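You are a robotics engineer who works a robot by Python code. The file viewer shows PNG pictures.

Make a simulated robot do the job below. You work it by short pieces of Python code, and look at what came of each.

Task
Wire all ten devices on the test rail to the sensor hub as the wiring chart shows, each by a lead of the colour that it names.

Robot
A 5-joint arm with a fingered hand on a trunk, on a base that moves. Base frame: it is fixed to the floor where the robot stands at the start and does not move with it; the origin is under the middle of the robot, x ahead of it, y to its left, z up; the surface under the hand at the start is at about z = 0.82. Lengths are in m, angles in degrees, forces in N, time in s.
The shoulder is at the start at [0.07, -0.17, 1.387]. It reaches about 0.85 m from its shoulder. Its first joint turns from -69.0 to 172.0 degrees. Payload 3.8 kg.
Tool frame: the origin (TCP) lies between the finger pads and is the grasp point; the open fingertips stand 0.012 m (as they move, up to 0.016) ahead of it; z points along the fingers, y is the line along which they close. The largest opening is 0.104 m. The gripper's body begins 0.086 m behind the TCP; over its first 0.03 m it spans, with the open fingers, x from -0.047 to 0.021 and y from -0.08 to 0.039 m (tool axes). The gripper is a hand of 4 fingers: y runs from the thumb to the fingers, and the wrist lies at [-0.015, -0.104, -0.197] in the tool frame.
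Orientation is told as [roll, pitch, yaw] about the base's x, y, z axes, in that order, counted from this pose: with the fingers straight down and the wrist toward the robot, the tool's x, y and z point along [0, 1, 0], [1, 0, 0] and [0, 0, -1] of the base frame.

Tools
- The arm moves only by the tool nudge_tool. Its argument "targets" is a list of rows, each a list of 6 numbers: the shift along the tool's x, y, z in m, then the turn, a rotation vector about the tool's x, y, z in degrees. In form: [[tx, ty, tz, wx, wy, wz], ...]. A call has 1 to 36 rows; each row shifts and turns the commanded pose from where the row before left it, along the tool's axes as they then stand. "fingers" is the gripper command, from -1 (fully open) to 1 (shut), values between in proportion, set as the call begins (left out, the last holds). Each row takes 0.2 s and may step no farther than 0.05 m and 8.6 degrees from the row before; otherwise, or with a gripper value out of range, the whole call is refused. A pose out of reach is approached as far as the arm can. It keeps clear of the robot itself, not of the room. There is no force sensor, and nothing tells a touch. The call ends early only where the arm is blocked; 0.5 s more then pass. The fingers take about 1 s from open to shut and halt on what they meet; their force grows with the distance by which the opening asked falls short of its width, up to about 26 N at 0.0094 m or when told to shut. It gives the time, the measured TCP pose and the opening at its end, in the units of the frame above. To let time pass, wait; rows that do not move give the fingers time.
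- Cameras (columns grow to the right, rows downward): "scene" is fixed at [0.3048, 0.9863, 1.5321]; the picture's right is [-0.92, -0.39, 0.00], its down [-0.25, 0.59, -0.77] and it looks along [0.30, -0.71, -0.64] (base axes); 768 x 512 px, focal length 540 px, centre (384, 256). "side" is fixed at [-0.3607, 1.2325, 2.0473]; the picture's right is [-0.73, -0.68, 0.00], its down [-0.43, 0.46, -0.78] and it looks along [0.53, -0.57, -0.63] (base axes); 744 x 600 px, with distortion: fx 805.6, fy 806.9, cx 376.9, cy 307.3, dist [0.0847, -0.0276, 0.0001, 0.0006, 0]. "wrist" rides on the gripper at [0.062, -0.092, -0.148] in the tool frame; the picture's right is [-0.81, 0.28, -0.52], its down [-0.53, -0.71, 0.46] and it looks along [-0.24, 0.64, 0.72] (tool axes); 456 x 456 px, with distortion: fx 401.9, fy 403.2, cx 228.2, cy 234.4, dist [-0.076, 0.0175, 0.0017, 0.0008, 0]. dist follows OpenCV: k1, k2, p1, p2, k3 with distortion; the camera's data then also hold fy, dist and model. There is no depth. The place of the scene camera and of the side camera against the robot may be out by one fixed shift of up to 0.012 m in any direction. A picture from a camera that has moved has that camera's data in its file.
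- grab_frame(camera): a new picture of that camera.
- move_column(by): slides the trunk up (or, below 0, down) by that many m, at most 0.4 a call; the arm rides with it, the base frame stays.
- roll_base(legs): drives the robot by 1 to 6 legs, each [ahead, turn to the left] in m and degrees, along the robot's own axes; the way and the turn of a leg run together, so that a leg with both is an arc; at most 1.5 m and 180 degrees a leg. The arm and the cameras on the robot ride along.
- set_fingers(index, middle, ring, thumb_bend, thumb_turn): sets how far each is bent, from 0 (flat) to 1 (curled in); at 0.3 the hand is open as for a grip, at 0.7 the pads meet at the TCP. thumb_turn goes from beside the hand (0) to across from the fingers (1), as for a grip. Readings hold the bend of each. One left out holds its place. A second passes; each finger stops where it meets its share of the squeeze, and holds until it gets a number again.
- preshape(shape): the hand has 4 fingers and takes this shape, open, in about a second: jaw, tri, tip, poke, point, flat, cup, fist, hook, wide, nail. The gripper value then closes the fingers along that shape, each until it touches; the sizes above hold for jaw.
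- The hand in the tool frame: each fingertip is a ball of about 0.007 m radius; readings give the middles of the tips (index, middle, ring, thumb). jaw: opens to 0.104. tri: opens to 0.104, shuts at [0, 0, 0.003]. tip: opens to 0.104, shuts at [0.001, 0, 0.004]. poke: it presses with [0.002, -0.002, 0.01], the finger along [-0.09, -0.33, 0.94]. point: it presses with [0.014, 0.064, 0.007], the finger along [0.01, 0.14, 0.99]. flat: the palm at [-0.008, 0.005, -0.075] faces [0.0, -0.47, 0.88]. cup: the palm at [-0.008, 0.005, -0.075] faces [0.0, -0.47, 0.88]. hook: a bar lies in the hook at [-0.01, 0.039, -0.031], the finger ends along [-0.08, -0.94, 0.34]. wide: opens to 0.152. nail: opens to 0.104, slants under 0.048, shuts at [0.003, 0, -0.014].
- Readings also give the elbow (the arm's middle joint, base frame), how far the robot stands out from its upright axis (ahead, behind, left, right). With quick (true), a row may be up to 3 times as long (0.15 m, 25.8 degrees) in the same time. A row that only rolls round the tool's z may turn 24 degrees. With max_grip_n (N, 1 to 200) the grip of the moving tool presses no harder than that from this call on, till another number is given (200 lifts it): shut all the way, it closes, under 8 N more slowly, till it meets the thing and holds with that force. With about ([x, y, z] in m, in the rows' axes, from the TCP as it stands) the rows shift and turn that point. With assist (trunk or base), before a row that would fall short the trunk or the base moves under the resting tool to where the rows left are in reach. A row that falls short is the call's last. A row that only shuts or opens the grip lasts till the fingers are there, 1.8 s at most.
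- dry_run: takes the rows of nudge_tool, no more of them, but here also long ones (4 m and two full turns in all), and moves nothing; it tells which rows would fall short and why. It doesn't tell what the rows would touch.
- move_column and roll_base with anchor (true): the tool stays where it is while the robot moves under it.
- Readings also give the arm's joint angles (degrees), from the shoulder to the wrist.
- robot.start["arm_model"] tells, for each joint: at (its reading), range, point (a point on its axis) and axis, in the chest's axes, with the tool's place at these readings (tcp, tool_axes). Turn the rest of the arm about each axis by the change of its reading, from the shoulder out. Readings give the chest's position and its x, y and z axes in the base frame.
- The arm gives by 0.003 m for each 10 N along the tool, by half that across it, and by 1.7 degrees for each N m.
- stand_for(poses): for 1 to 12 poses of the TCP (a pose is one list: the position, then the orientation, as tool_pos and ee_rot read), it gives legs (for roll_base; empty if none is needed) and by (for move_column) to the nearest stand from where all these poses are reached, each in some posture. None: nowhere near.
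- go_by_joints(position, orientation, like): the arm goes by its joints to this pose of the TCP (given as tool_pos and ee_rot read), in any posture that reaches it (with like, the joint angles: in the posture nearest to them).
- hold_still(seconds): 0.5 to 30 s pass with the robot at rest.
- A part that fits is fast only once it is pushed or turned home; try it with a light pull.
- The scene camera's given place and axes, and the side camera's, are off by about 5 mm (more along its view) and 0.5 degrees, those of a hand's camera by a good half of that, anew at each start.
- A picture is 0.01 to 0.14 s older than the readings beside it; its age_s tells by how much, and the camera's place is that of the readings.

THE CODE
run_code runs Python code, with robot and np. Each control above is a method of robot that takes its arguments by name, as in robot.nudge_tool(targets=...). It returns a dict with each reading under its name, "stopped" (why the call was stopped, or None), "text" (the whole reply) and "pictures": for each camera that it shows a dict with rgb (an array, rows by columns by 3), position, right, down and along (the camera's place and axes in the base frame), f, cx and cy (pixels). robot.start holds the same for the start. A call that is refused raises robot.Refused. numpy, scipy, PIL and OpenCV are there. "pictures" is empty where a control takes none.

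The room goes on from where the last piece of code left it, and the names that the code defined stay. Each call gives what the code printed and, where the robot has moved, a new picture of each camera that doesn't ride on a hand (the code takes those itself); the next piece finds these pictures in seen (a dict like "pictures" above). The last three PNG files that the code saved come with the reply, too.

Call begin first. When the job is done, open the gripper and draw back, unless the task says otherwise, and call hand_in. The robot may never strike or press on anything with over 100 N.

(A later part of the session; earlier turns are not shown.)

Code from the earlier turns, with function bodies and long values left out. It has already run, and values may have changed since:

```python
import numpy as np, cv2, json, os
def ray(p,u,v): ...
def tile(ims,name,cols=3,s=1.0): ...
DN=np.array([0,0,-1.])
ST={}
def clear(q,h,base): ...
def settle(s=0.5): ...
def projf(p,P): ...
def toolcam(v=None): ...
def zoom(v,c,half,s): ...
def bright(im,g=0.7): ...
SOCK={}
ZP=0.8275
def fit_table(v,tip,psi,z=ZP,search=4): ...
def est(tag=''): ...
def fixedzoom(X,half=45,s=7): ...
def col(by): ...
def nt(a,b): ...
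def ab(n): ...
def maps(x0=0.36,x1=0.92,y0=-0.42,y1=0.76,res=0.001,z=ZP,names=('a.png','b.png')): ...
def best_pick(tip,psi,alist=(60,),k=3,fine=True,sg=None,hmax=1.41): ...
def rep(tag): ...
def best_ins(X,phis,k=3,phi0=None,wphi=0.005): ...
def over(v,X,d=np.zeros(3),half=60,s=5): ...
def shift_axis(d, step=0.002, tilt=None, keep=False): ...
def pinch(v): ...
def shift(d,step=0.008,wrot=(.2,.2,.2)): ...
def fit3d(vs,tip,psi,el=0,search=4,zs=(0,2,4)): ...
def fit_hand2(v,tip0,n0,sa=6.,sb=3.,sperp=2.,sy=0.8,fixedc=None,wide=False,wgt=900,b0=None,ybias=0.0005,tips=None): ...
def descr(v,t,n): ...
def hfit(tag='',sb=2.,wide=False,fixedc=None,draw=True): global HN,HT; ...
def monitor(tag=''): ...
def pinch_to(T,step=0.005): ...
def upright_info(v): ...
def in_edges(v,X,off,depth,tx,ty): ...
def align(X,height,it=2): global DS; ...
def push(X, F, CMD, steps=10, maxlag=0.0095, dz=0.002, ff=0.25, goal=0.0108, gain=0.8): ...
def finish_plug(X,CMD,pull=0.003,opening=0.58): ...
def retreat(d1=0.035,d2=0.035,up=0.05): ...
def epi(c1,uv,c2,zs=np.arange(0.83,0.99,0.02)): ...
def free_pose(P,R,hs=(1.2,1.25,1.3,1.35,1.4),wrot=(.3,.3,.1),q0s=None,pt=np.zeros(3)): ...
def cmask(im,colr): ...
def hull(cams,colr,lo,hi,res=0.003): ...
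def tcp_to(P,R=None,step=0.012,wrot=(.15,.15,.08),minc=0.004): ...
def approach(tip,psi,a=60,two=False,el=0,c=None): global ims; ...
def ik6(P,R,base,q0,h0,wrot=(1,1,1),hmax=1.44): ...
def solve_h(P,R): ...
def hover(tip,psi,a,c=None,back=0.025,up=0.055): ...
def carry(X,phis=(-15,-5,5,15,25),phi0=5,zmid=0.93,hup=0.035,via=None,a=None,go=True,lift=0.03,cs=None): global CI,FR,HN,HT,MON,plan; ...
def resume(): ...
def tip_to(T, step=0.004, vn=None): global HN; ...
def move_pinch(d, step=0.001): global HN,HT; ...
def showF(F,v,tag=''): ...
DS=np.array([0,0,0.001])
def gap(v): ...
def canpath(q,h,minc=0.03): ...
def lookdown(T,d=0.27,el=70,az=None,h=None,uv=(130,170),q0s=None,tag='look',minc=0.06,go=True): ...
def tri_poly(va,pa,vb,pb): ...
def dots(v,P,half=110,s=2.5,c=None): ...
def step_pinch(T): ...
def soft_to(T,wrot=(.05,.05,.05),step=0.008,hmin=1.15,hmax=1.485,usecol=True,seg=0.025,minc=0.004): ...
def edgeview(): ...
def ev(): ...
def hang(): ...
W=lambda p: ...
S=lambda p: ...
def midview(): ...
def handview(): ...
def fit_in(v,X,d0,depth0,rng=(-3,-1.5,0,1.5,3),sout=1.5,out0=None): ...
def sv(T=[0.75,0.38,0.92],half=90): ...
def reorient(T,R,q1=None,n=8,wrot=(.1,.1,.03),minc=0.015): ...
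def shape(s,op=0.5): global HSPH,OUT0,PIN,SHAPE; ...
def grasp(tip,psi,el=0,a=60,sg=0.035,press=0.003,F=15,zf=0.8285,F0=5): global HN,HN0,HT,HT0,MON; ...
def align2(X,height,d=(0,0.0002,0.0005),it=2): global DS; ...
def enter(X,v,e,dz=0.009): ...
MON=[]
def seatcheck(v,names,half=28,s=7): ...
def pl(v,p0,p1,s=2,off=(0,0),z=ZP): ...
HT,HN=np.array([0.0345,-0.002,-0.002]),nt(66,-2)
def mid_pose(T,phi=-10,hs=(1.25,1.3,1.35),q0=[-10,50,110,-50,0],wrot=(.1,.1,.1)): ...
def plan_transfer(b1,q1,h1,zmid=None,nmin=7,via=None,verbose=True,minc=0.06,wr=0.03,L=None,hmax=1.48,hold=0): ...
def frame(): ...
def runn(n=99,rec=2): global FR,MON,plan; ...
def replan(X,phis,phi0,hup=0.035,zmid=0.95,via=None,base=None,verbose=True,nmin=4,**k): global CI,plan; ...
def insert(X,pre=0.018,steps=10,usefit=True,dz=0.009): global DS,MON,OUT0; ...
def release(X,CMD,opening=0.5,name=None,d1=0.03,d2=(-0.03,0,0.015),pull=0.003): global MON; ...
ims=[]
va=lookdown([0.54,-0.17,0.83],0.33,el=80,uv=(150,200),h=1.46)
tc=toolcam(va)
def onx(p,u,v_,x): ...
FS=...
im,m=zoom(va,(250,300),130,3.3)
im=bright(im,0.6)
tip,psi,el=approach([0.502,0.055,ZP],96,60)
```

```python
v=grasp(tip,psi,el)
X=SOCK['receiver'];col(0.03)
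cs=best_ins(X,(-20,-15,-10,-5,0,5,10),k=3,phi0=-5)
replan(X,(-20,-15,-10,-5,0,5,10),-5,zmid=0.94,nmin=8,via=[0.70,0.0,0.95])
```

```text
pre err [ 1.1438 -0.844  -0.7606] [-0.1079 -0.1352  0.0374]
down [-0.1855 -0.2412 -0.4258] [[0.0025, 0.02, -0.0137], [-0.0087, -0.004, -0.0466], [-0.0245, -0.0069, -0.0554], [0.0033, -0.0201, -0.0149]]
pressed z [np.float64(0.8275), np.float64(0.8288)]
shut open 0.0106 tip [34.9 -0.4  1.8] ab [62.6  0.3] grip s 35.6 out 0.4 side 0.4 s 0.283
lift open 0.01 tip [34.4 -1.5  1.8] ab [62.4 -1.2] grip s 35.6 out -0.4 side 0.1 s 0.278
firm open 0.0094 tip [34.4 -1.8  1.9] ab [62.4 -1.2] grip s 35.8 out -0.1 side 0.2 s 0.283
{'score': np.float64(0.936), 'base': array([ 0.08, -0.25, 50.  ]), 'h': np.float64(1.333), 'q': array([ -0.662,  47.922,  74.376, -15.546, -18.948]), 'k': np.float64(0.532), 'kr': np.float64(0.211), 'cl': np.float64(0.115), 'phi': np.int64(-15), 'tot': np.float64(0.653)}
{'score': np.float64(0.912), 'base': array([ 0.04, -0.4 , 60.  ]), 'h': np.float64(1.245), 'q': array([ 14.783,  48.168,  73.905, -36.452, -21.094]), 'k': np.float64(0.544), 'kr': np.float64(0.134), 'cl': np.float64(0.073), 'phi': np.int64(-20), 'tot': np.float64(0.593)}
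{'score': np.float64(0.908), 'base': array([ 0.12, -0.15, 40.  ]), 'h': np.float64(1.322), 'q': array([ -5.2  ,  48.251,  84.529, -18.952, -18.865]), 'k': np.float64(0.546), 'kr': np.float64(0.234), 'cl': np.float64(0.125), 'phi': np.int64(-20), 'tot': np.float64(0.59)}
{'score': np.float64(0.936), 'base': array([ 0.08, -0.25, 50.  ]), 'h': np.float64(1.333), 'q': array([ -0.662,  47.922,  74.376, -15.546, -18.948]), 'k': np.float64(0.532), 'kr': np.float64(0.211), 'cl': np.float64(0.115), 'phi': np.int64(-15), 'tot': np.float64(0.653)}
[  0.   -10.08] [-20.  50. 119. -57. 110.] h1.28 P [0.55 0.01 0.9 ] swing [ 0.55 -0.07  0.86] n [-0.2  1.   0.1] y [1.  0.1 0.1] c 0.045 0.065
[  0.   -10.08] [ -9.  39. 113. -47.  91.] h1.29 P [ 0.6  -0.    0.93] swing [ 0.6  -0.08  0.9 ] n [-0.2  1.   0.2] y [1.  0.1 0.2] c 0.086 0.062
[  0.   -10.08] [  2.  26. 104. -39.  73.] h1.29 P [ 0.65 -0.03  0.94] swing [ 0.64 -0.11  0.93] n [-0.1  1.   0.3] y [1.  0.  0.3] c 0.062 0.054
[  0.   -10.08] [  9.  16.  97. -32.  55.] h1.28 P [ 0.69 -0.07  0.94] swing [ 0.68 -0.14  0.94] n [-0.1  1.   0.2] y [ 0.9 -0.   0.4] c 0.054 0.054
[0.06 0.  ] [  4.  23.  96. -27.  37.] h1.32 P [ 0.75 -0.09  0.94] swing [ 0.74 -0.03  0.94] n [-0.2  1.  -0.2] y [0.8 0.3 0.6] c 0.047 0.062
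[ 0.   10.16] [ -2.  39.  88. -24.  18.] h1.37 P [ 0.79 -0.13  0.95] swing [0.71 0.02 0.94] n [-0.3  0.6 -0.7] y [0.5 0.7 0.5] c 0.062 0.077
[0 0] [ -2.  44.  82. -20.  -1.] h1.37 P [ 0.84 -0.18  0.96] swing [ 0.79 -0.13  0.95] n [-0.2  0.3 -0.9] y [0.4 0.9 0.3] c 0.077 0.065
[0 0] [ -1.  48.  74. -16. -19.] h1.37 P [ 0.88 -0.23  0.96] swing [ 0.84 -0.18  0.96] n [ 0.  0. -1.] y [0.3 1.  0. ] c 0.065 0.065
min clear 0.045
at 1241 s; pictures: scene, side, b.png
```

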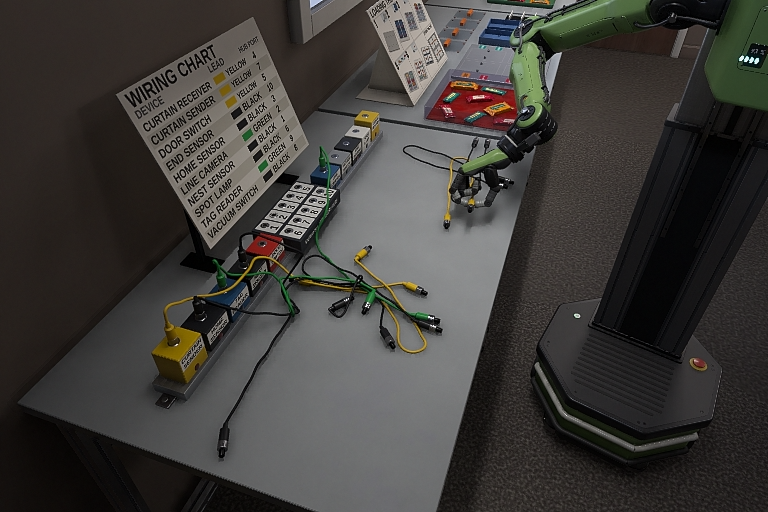

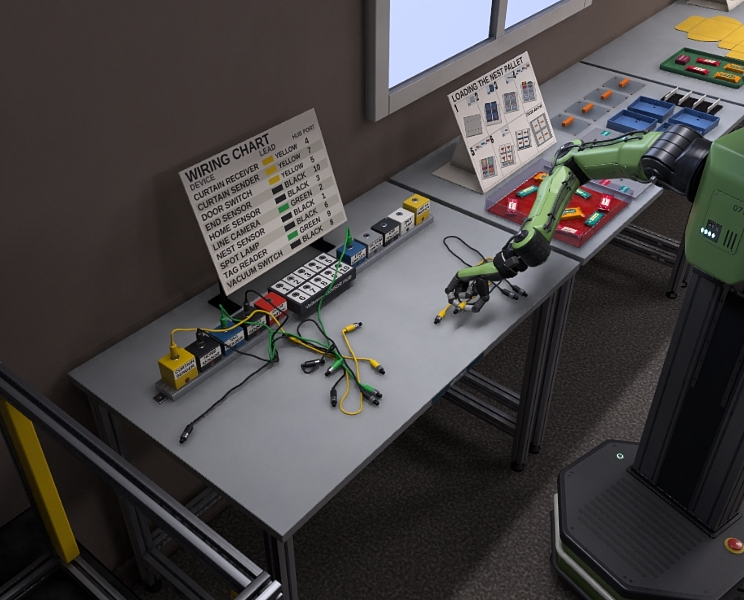

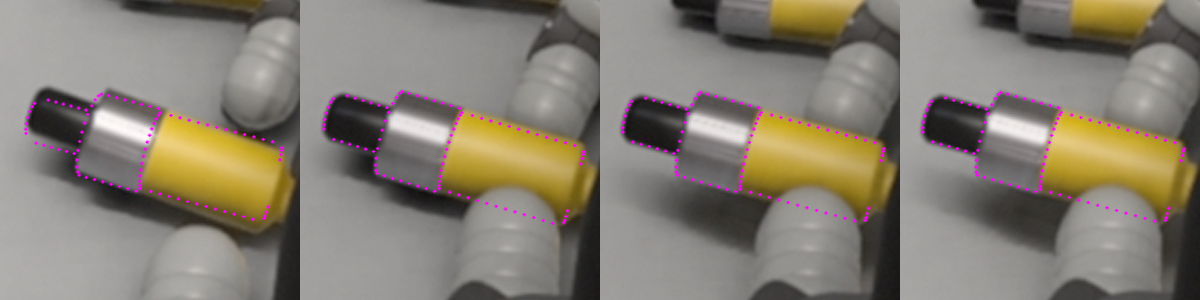

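```python
runn()
```

```text
7 open 0.0094 tip [35.  -1.4  0.7] ab [64.9 -0.7] grip s 35.8 out 0.1 side 0.3 s 0.308
6 open 0.0089 tip [35.7  0.1  0.2] ab [65.8  1.9] grip s 35.5 out 0.2 side 0.6 s 0.310
5 open 0.0091 tip [35.7 -0.5 -0.3] ab [66.2  0.9] grip s 35.5 out -0.5 side 0.1 s 0.241
4 open 0.0091 tip [36.3 -0.2 -1.6] ab [69.5  1.4] grip s 35.6 out 0.2 side 0.1 s 0.247
3 open 0.0088 tip [36.3 -0.6 -2.2] ab [69.2  0.6] grip s 34.7 out -1.2 side 0.6 s 0.227
2 open 0.0087 tip [37.5 -1.3 -5.7] ab [74.7  0.1] grip s 34.9 out -1.5 side 0.2 s 0.216
1 open 0.0087 tip [37.7 -0.9 -5.9] ab [75.1  1.1] grip s 35.0 out -1.5 side 0.0 s 0.204
0 open 0.0087 tip [38.   0.1 -7.1] ab [78.2  2.3] grip s 35.1 out -0.9 side 0.3 s 0.194
there open 0.0087 tip [38.2  1.  -8.6] ab [81.1  3.4] grip s 35.1 out -0.6 side 0.4 s 0.197
   tip-X [-10.5   8.8  40.4] n [-0.29  0.16 -0.94] tilt 19.4 phi -14
at 1278 s; pictures: scene, side, a.png, b.png
```

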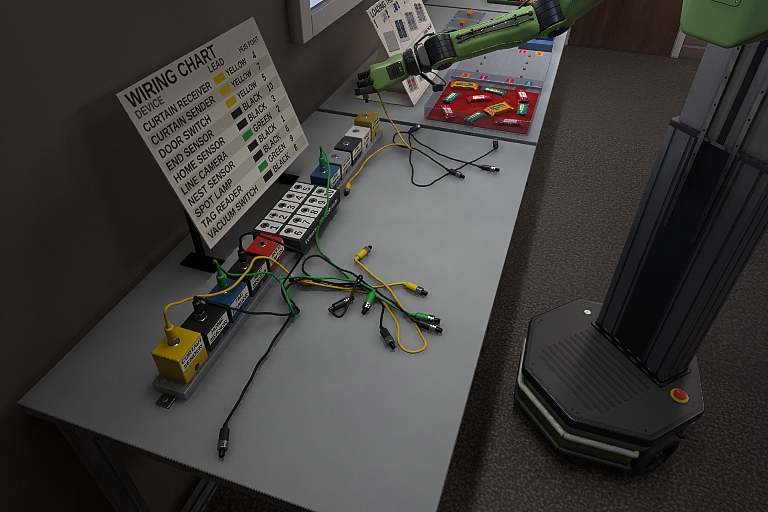

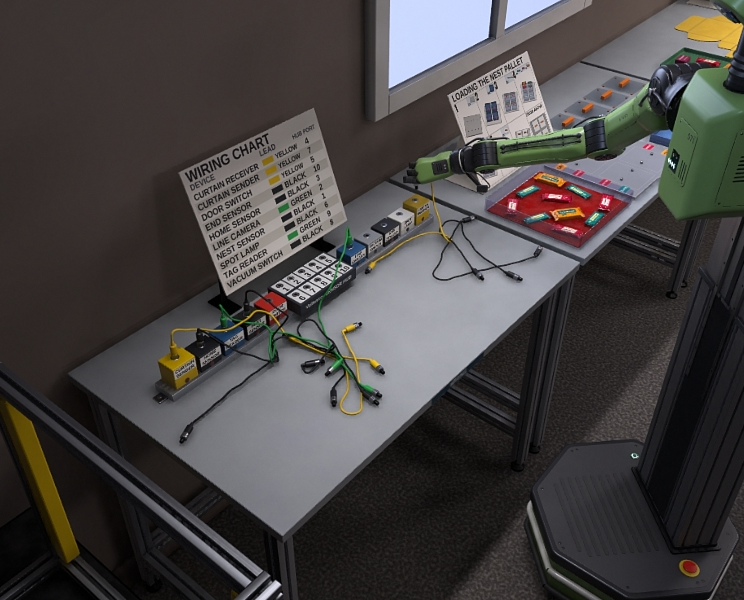

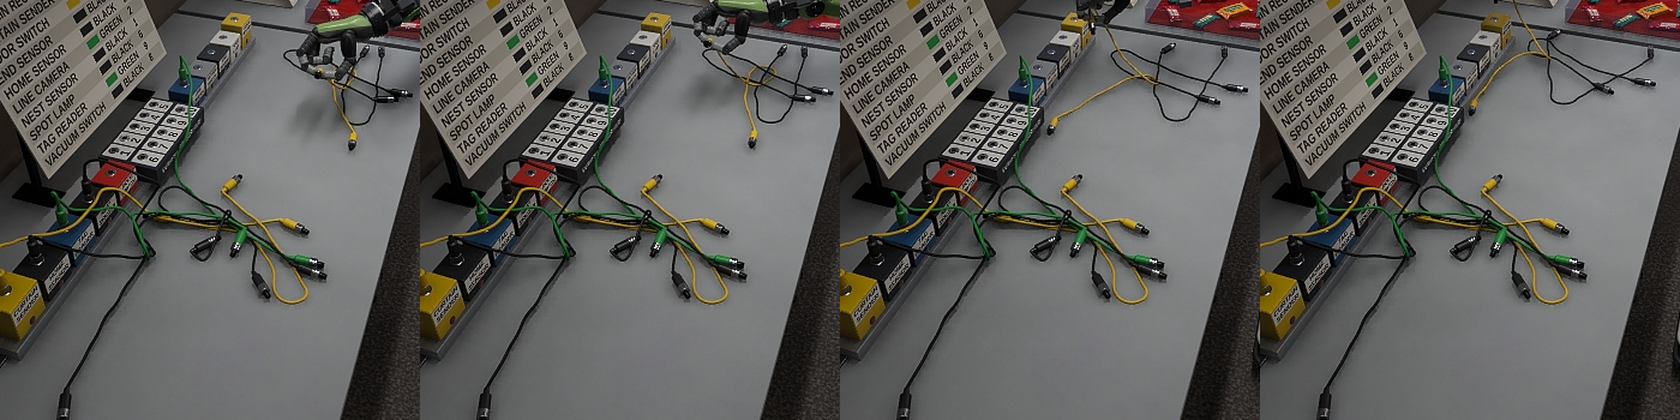

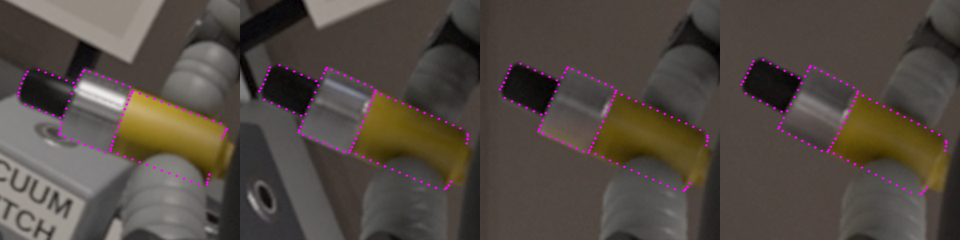

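```python
def virt(amax): a,b=ab(HN);return nt(min(a,amax),b)
def align2(X,height,d=(0,0.0002,0.0005),it=2,amax=76):
    global DS,HN
    DS=d=np.array(d)
    for k in range(it+1):
        v=hfit('align',draw=False);e=X+d+[0,0,height]-(v['Pm']+v['Rm']@HT);vn=virt(amax);nw=v['Rm']@vn
        print('   err',np.round(e*1000,1),'n',np.round(v['Rm']@HN,3))
        if k==it or (np.linalg.norm(e)<0.0014 and np.hypot(*nw[:2])<0.03): break
        keep=HN;HN=vn
        try: shift_axis(e,0.002,tilt=DN)
        finally: HN=keep
        settle()
    MON.append(cv2.resize(over(v,X,d,45,3.5),(315,315)));return v,e
MON=[];tip_to(X+[0,0,0.025],vn=virt(74));v=hfit('a');print(ST['q'],clear(ST['q'],ST['h'],ST['base']))
col(-0.014);settle();v=hfit('b')
v,e=align2(X,0.005,amax=74);print(ST['q'],clear(ST['q'],ST['h'],ST['base']))
tile(MON+[cv2.resize(bright(v['rgb'],0.55),(315,315))],'a.png',4,1.3)
```

```text
a open 0.0087 tip [ 38.3   1.6 -10.1] ab [83.8  4.3] grip s 35.1 out -0.5 side 0.5 s 0.194
[ -0.4  46.2  64.7   4.6 -34.6] 0.06304029319859106
b open 0.0087 tip [ 38.3   1.5 -10.1] ab [83.8  4.3] grip s 35.1 out -0.4 side 0.5 s 0.202
align open 0.0087 tip [ 38.3   1.5 -10.1] ab [83.9  4.2] grip s 35.1 out -0.4 side 0.5 s 0.198
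   err [ 2.   0.6 -5.8] n [-0.168  0.028 -0.985]
align open 0.0087 tip [ 38.3   1.4 -10.3] ab [84.4  4. ] grip s 35.1 out -0.3 side 0.6 s 0.204
   err [ 0.3 -0.4  0.1] n [-0.184  0.008 -0.983]
[  0.9  44.9  63.7   2.8 -36.5] 0.0423236767362063
at 1287 s; pictures: scene, side, a.png
```

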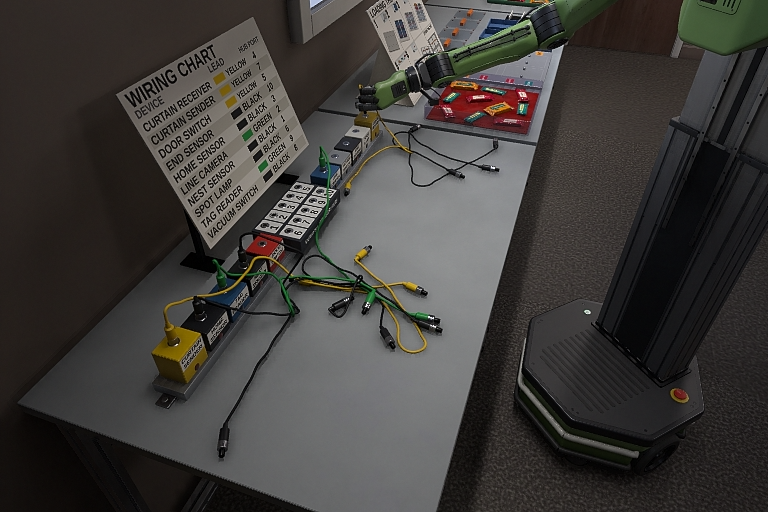

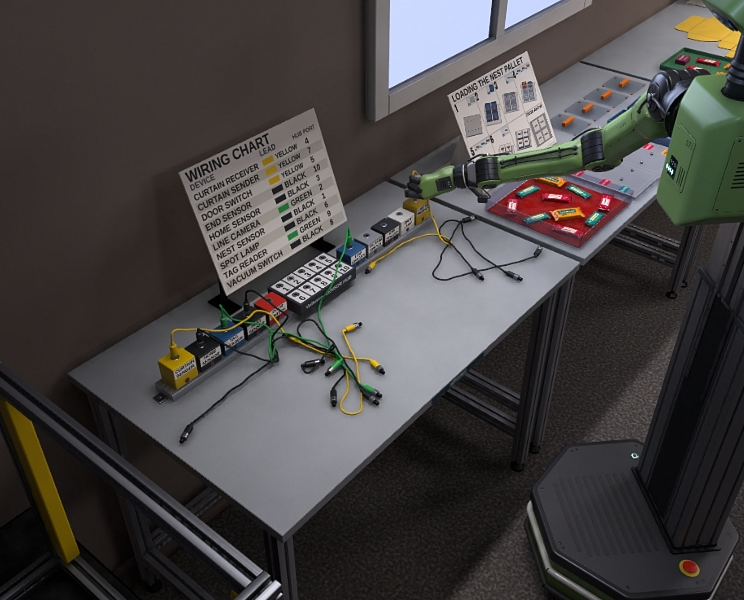

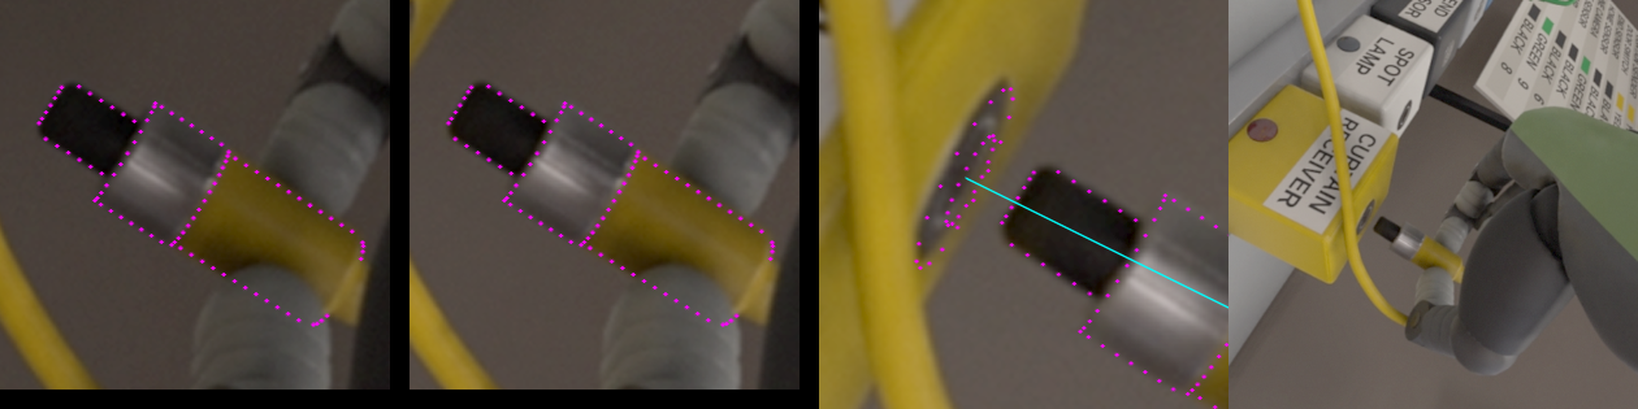

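```python
MON=[];OUT0=-0.4
F,CMD=enter(X,v,e,0.0085)
F,CMD=push(X,F,CMD,13)
tile(MON[-12:],'a.png',6,0.85)
```

```text
in depth 1.8 [ 9.8 -1.5] s 34.8 sc 0.17 lag 1.1
push 0 depth 2.4 tilt [ 8.  -1.5] grip s 35.7 lag [0.1 0.  0.9] open 0.0084 sc 0.17 
push 1 depth 2.6 tilt [ 5.6 -0.9] grip s 35.5 lag [ 0.8 -0.1  0.7] open 0.0083 sc 0.16 
push 2 depth 2.7 tilt [ 2.4 -0.4] grip s 35.5 lag [ 1.4  0.1 -0.4] open 0.0075 sc 0.17 
push 3 depth 3.9 tilt [2.7 1.9] grip s 36.1 lag [1.7 0.7 1.1] open 0.0075 sc 0.16 
push 4 depth 5.3 tilt [-0.4  0.2] grip s 35.6 lag [1.7 1.4 1.3] open 0.0075 sc 0.16 
push 5 depth 5.5 tilt [-0.9  0.6] grip s 35.7 lag [1.2 2.  3.2] open 0.0075 sc 0.16 
push 6 depth 6.0 tilt [-2.5 -1.7] grip s 35.4 lag [0.8 1.8 4.4] open 0.0076 sc 0.16 
push 7 depth 6.6 tilt [-0.8  0.8] grip s 35.2 lag [0.1 2.8 5.1] open 0.0076 sc 0.16 
push 8 depth 7.0 tilt [ 0.1 -0.4] grip s 34.6 lag [0.7 2.8 6.2] open 0.0076 sc 0.16 
push 9 depth 11.4 tilt [ 1.5 -1.4] grip s 35.5 lag [0.8 2.3 4.6] open 0.0078 sc 0.17 
push 10 depth 10.6 tilt [-0.5  0.1] grip s 34.4 lag [0.9 2.4 6.3] open 0.0078 sc 0.17 
push 11 depth 10.9 tilt [0.  0.6] grip s 33.3 lag [0.6 3.3 7. ] open 0.0079 sc 0.17
at 1306 s; pictures: scene, side, a.png
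```

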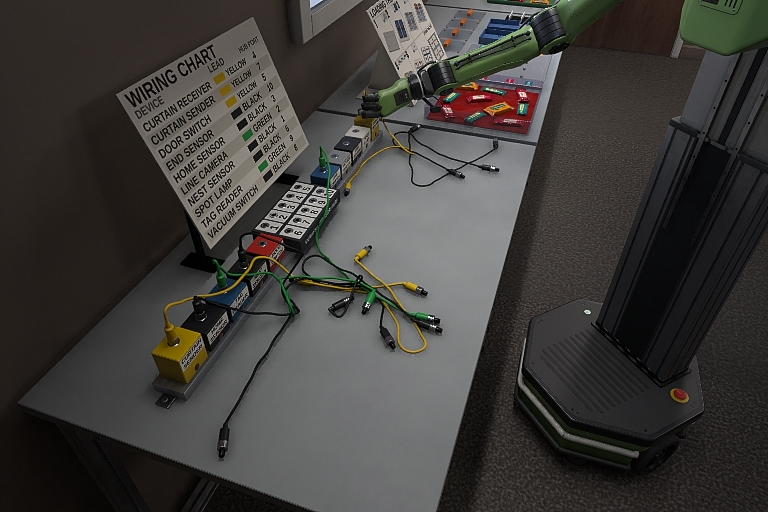

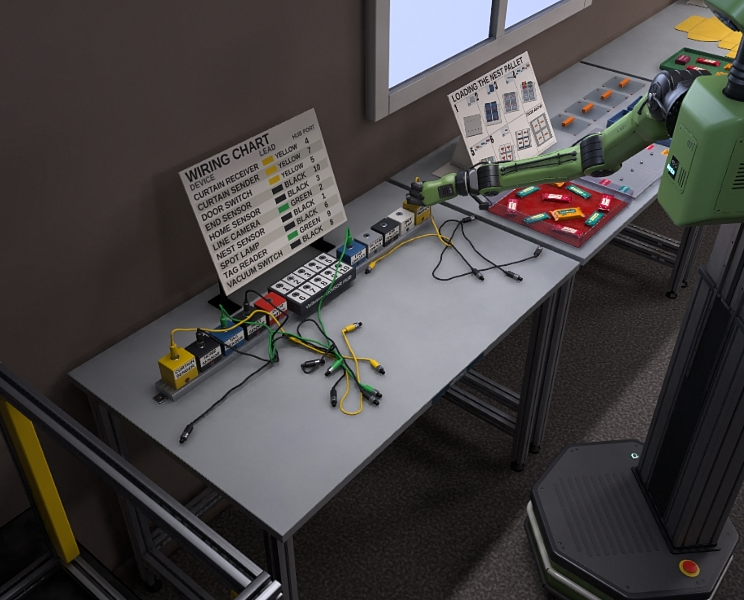

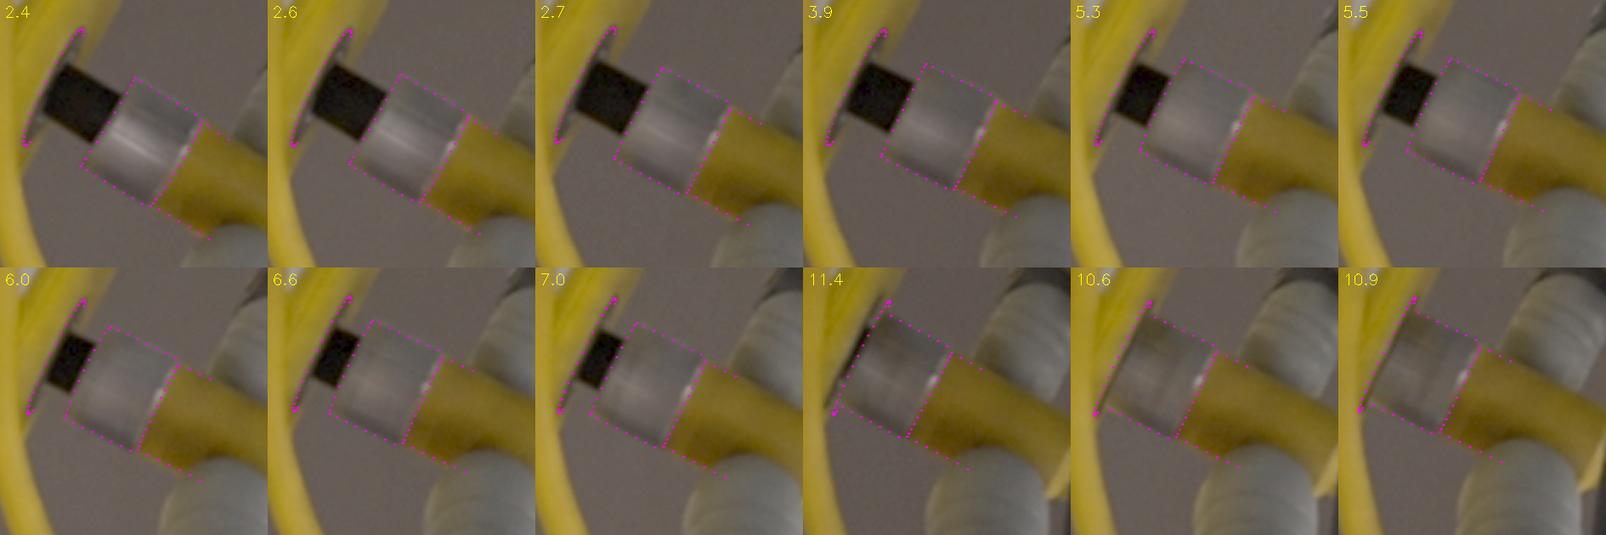

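```python
v=release(X,CMD,pull=0.002)
shift([-0.03,0,0.03],0.01);col(0.08);settle();ims=[]
va=lookdown([0.62,-0.2,0.83],0.35,el=80,uv=(150,200),h=1.47)
tile([cv2.resize(x,(912,912),interpolation=cv2.INTER_CUBIC) for x in ims],'c.png',1)
maps(0.38,0.92,-0.42,0.15,0.0008,names=('a.png','x.png'));import os;os.remove('x.png')
```

```text
pull: depth 10.8 -> 10.9 lag [ 0.3  0.5 -0.6]
released depth 10.8 [ 1.7 -1.3] 0.0269
look cost 0.44 [  17.   15.   87. -107. -102.] 1.47
at 1327 s; pictures: scene, side, b.png, c.png, a.png
```

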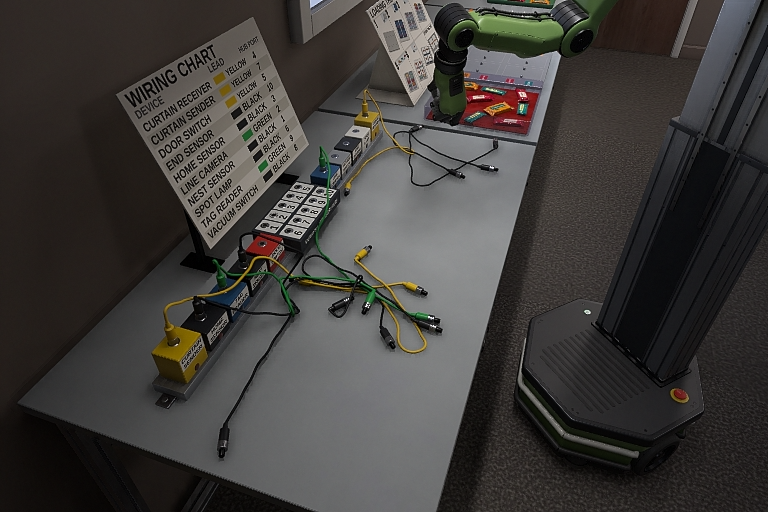

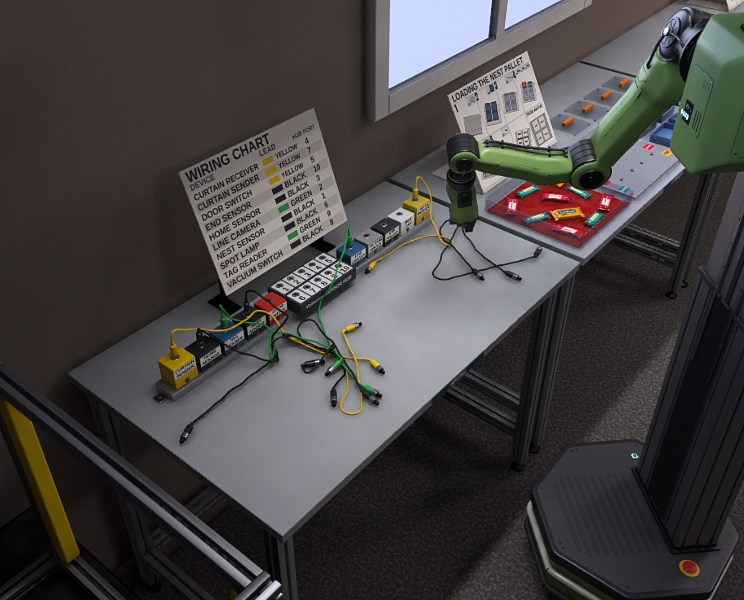

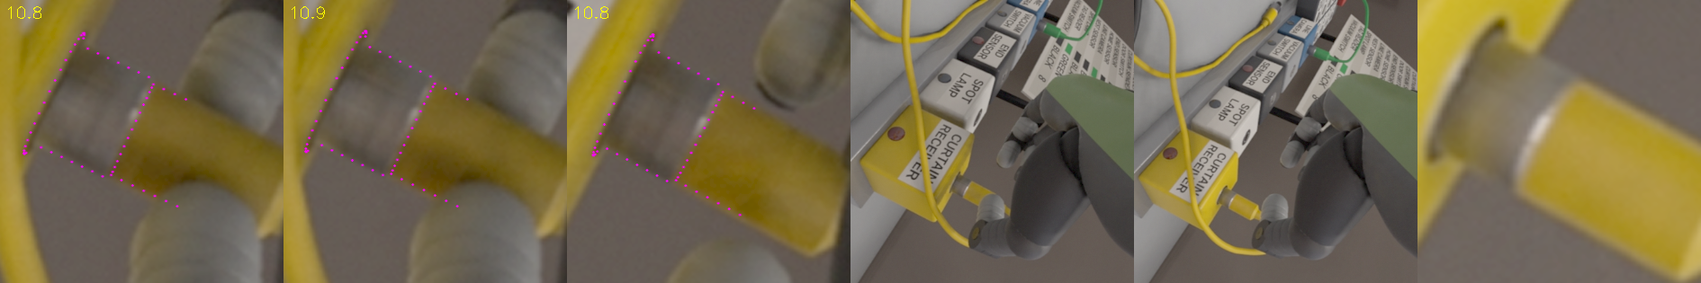

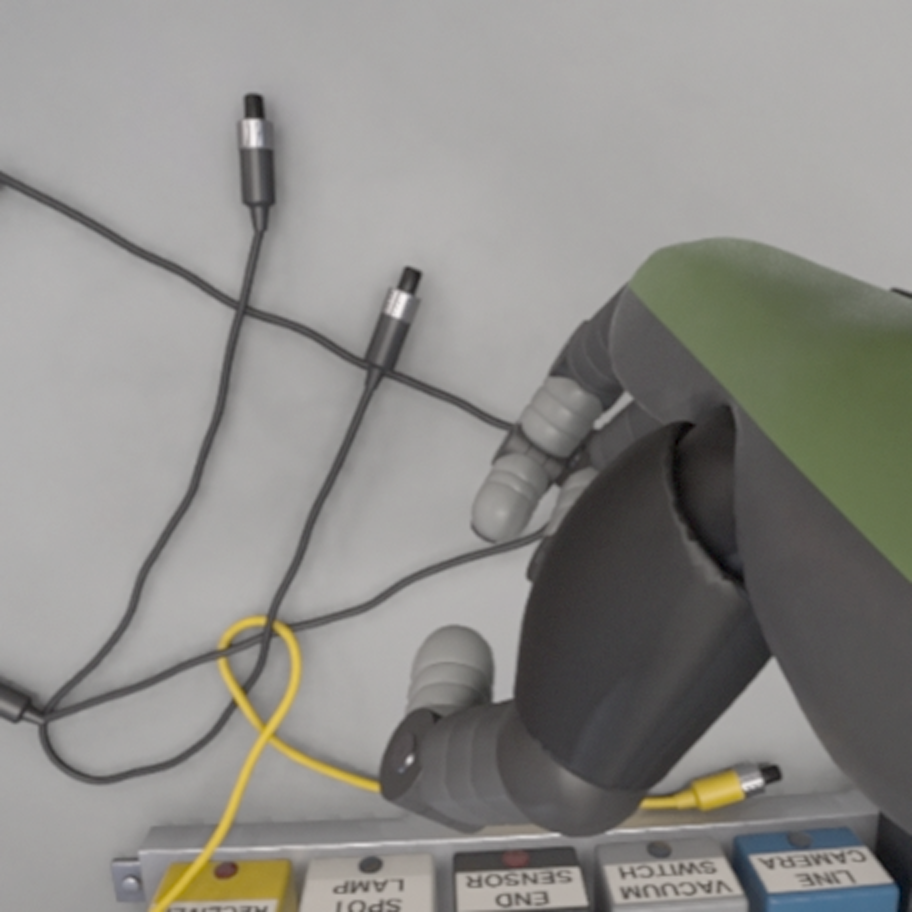

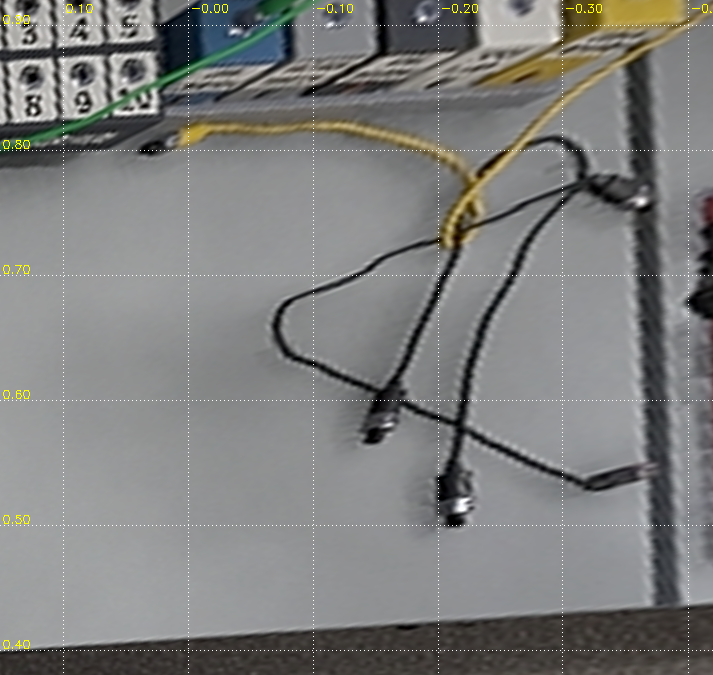

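```python
t0,psi=pl(va,(254,96),(259,203));t0,psi,s_=fit_table(va,t0,psi);print(t0,psi,s_)
cs=best_pick(t0,psi,(60,),k=3)
tip,psi,el=approach(t0,psi,60,c=cs[0])
```

```text
[ 0.4971 -0.2165  0.8275] 182.5812980260402 0.2916496444161839
{'tot': np.float64(0.666), 'score': np.float64(0.722), 'base': array([ 0.04, -0.3 , 50.  ]), 'h': np.float64(1.13), 'q': array([-49.754, 114.18 ,  97.766,  42.474,  98.509]), 'sl': np.float64(5.572), 'a': np.int64(60)}
{'tot': np.float64(0.626), 'score': np.float64(0.87), 'base': array([ 0.04, -0.4 , 60.  ]), 'h': np.float64(1.121), 'q': array([-46.615, 111.699,  97.192,  38.121, 105.911]), 'sl': np.float64(6.093), 'a': np.int64(60)}
{'tot': np.float64(0.614), 'score': np.float64(0.89), 'base': array([ 0.  , -0.55, 80.  ]), 'h': np.float64(1.129), 'q': array([-46.382, 102.465,  76.834,  45.401, 112.709]), 'sl': np.float64(10.542), 'a': np.int64(60)}
plug [ 0.4974 -0.2162  0.8275] 182.46100770930622 0.2718874987277957
at 1346 s; pictures: scene, side, a.png
```

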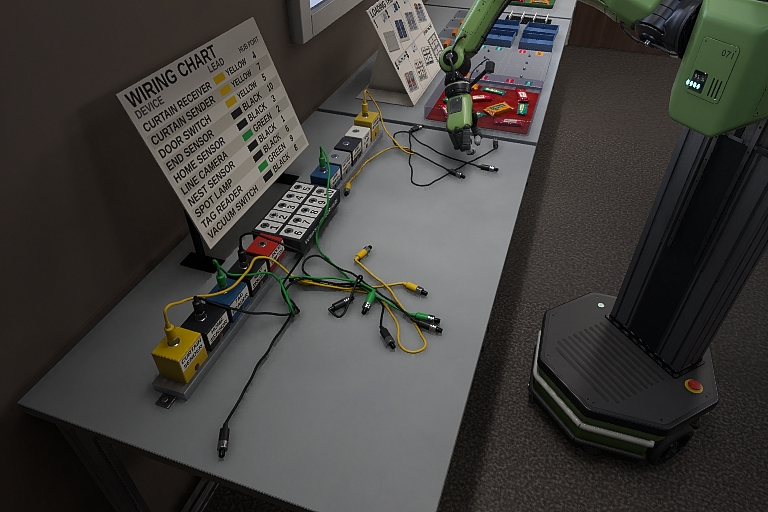

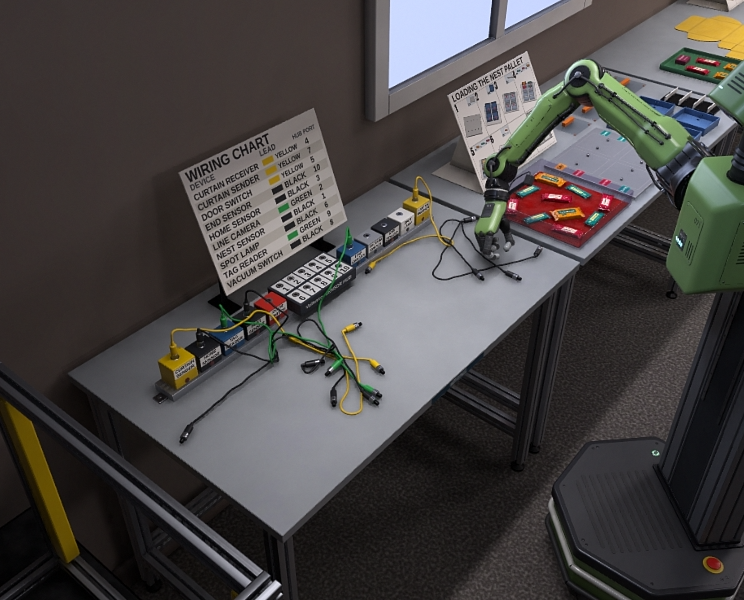

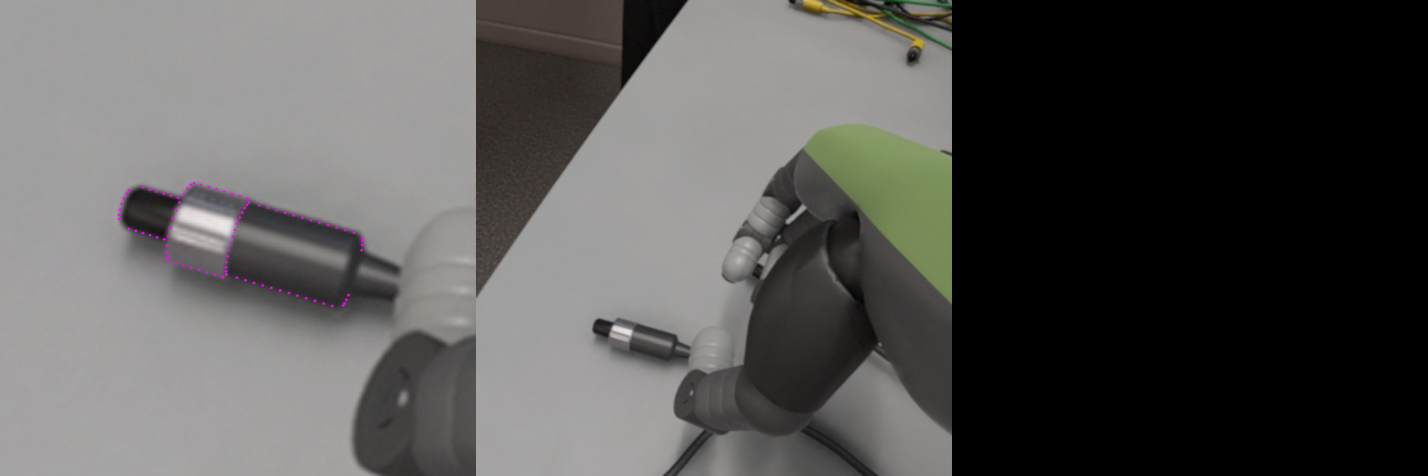

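```python
v=grasp(tip,psi,el)
X=SOCK['lamp'];col(0.04)
replan(X,(-20,-15,-10,-5,0,5,10),-5,zmid=0.94,nmin=9,via=[0.62,0.02,0.95])
```

```text
pre err [ 0.0505  0.4238 -2.8326] [-0.1109  0.0238 -0.2422]
down [ 0.4346 -0.0748 -0.2901] [[0.0025, 0.0207, -0.0142], [-0.0088, -0.0042, -0.0464], [-0.024, -0.0066, -0.0554], [0.0019, -0.0215, -0.0152]]
pressed z [np.float64(0.8267), np.float64(0.8291)]
shut open 0.0106 tip [34.8 -2.5 -2.6] ab [67.3 -3. ] grip s 33.6 out -1.0 side 0.6 s 0.279
lift open 0.0095 tip [34.3 -3.6 -2.3] ab [66.5 -4.5] grip s 33.0 out -2.0 side 0.3 s 0.286
firm open 0.0092 tip [34.3 -3.8 -2.3] ab [66.2 -3.9] grip s 33.0 out -1.7 side 0.4 s 0.294
{'score': np.float64(1.0), 'base': array([ 0.08, -0.25, 50.  ]), 'h': np.float64(1.317), 'q': array([  6.68 ,  39.947,  71.238, -11.332, -30.385]), 'k': np.float64(0.485), 'kr': np.float64(0.134), 'cl': np.float64(0.103), 'phi': np.int64(-10), 'tot': np.float64(0.921)}
[0.  2.9] [-43. 104. 100.  37.  84.] h1.21 P [ 0.55 -0.17  0.9 ] swing [ 0.52 -0.19  0.87] n [-1.  -0.2 -0.1] y [-0.1  1.   0.2] c 0.052 0.081
[0.06 0.  ] [-41.  93. 102.  33.  71.] h1.26 P [ 0.58 -0.12  0.93] swing [ 0.59 -0.12  0.9 ] n [-1.  -0.1 -0.2] y [-0.1  0.9  0.4] c 0.082 0.098
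[ 0.   -2.85] [-31.  82. 105.  26.  56.] h1.24 P [ 0.61 -0.11  0.94] swing [ 0.59 -0.15  0.93] n [-0.9  0.1 -0.5] y [-0.1  0.8  0.6] c 0.098 0.098
[0 0] [-25.  72. 105.  20.  42.] h1.23 P [ 0.64 -0.09  0.94] swing [ 0.61 -0.11  0.94] n [-0.7  0.3 -0.6] y [-0.2  0.8  0.6] c 0.102 0.102
[0 0] [-20.  62. 103.  14.  28.] h1.24 P [ 0.68 -0.09  0.94] swing [ 0.64 -0.09  0.94] n [-0.6  0.4 -0.7] y [-0.2  0.7  0.6] c 0.097 0.091
[0 0] [-14.  53.  98.   8.  13.] h1.27 P [ 0.73 -0.09  0.94] swing [ 0.68 -0.09  0.94] n [-0.4  0.4 -0.8] y [-0.1  0.8  0.6] c 0.091 0.079
[0 0] [-9. 46. 91.  1. -2.] h1.30 P [ 0.77 -0.1   0.95] swing [ 0.73 -0.09  0.94] n [-0.2  0.4 -0.9] y [-0.1  0.9  0.5] c 0.079 0.073
[0 0] [ -3.  41.  83.  -6. -16.] h1.35 P [ 0.82 -0.13  0.95] swing [ 0.77 -0.1   0.95] n [-0.1  0.2 -1. ] y [0.1 1.  0.3] c 0.073 0.060
[0 0] [  7.  40.  71. -11. -30.] h1.35 P [ 0.88 -0.17  0.95] swing [ 0.82 -0.13  0.95] n [ 0.  0. -1.] y [0.2 1.  0.1] c 0.060 0.055
min clear 0.052
at 1358 s; pictures: scene, side, b.png
```

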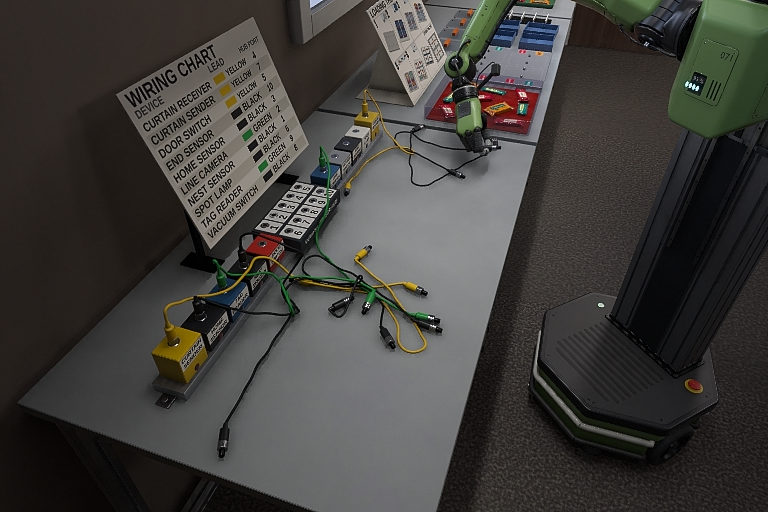

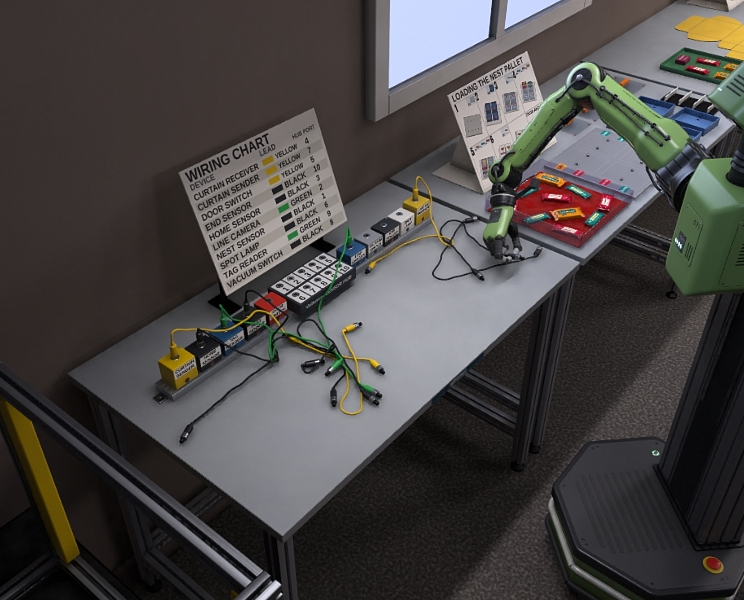

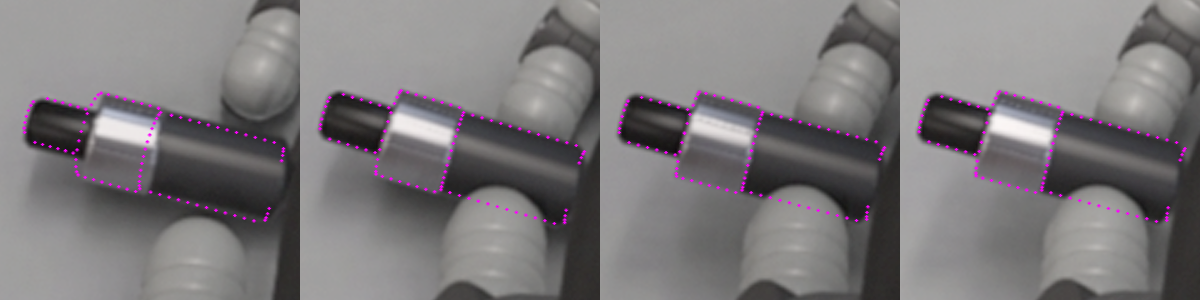

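```python
runn()
v=est();tile([cv2.resize(bright(v['rgb'],0.55),(600,600),interpolation=cv2.INTER_CUBIC)]+[cv2.resize(x,(600,600)) for x in fixedzoom(pinch(v)-[0.05,0,0.03],55)],'b.png',3,0.85)
```

```text
8 open 0.0092 tip [34.9 -3.  -2.6] ab [67.3 -2.4] grip s 32.9 out -1.3 side 0.2 s 0.311
7 open 0.0088 tip [35.5 -1.9 -3.2] ab [68.3 -1.1] grip s 33.3 out -2.0 side 0.4 s 0.317
6 open 0.0087 tip [34.7 -2.9 -2.8] ab [67.6 -2.7] grip s 33.9 out -2.3 side 0.1 s 0.296
5 open 0.0087 tip [34.8 -2.9 -3. ] ab [69.  -2.4] grip s 33.9 out -1.7 side 0.0 s 0.242
4 open 0.0087 tip [34.9 -3.1 -3.2] ab [69.1 -2.7] grip s 33.9 out -1.9 side -0.0 s 0.286
3 open 0.0087 tip [34.6 -2.5 -2.5] ab [67.8 -2. ] grip s 33.8 out -1.3 side 0.1 s 0.303
2 open 0.0087 tip [34.3 -3.  -2.5] ab [67.4 -2.8] grip s 33.5 out -1.5 side -0.0 s 0.300
1 open 0.0087 tip [34.5 -3.1 -2.9] ab [68.6 -3. ] grip s 33.6 out -1.2 side 0.0 s 0.212
0 open 0.0087 tip [34.7 -3.5 -3.5] ab [68.7 -3.8] grip s 33.6 out -1.7 side 0.1 s 0.211
there open 0.0087 tip [34.7 -3.6 -3.6] ab [68.7 -3.9] grip s 33.6 out -1.9 side 0.1 s 0.211
   tip-X [-2.8 -1.7 36.4] n [-0.04  0.01 -1.  ] tilt 2.4 phi -8
at 1384 s; pictures: scene, side, a.png, b.png
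```

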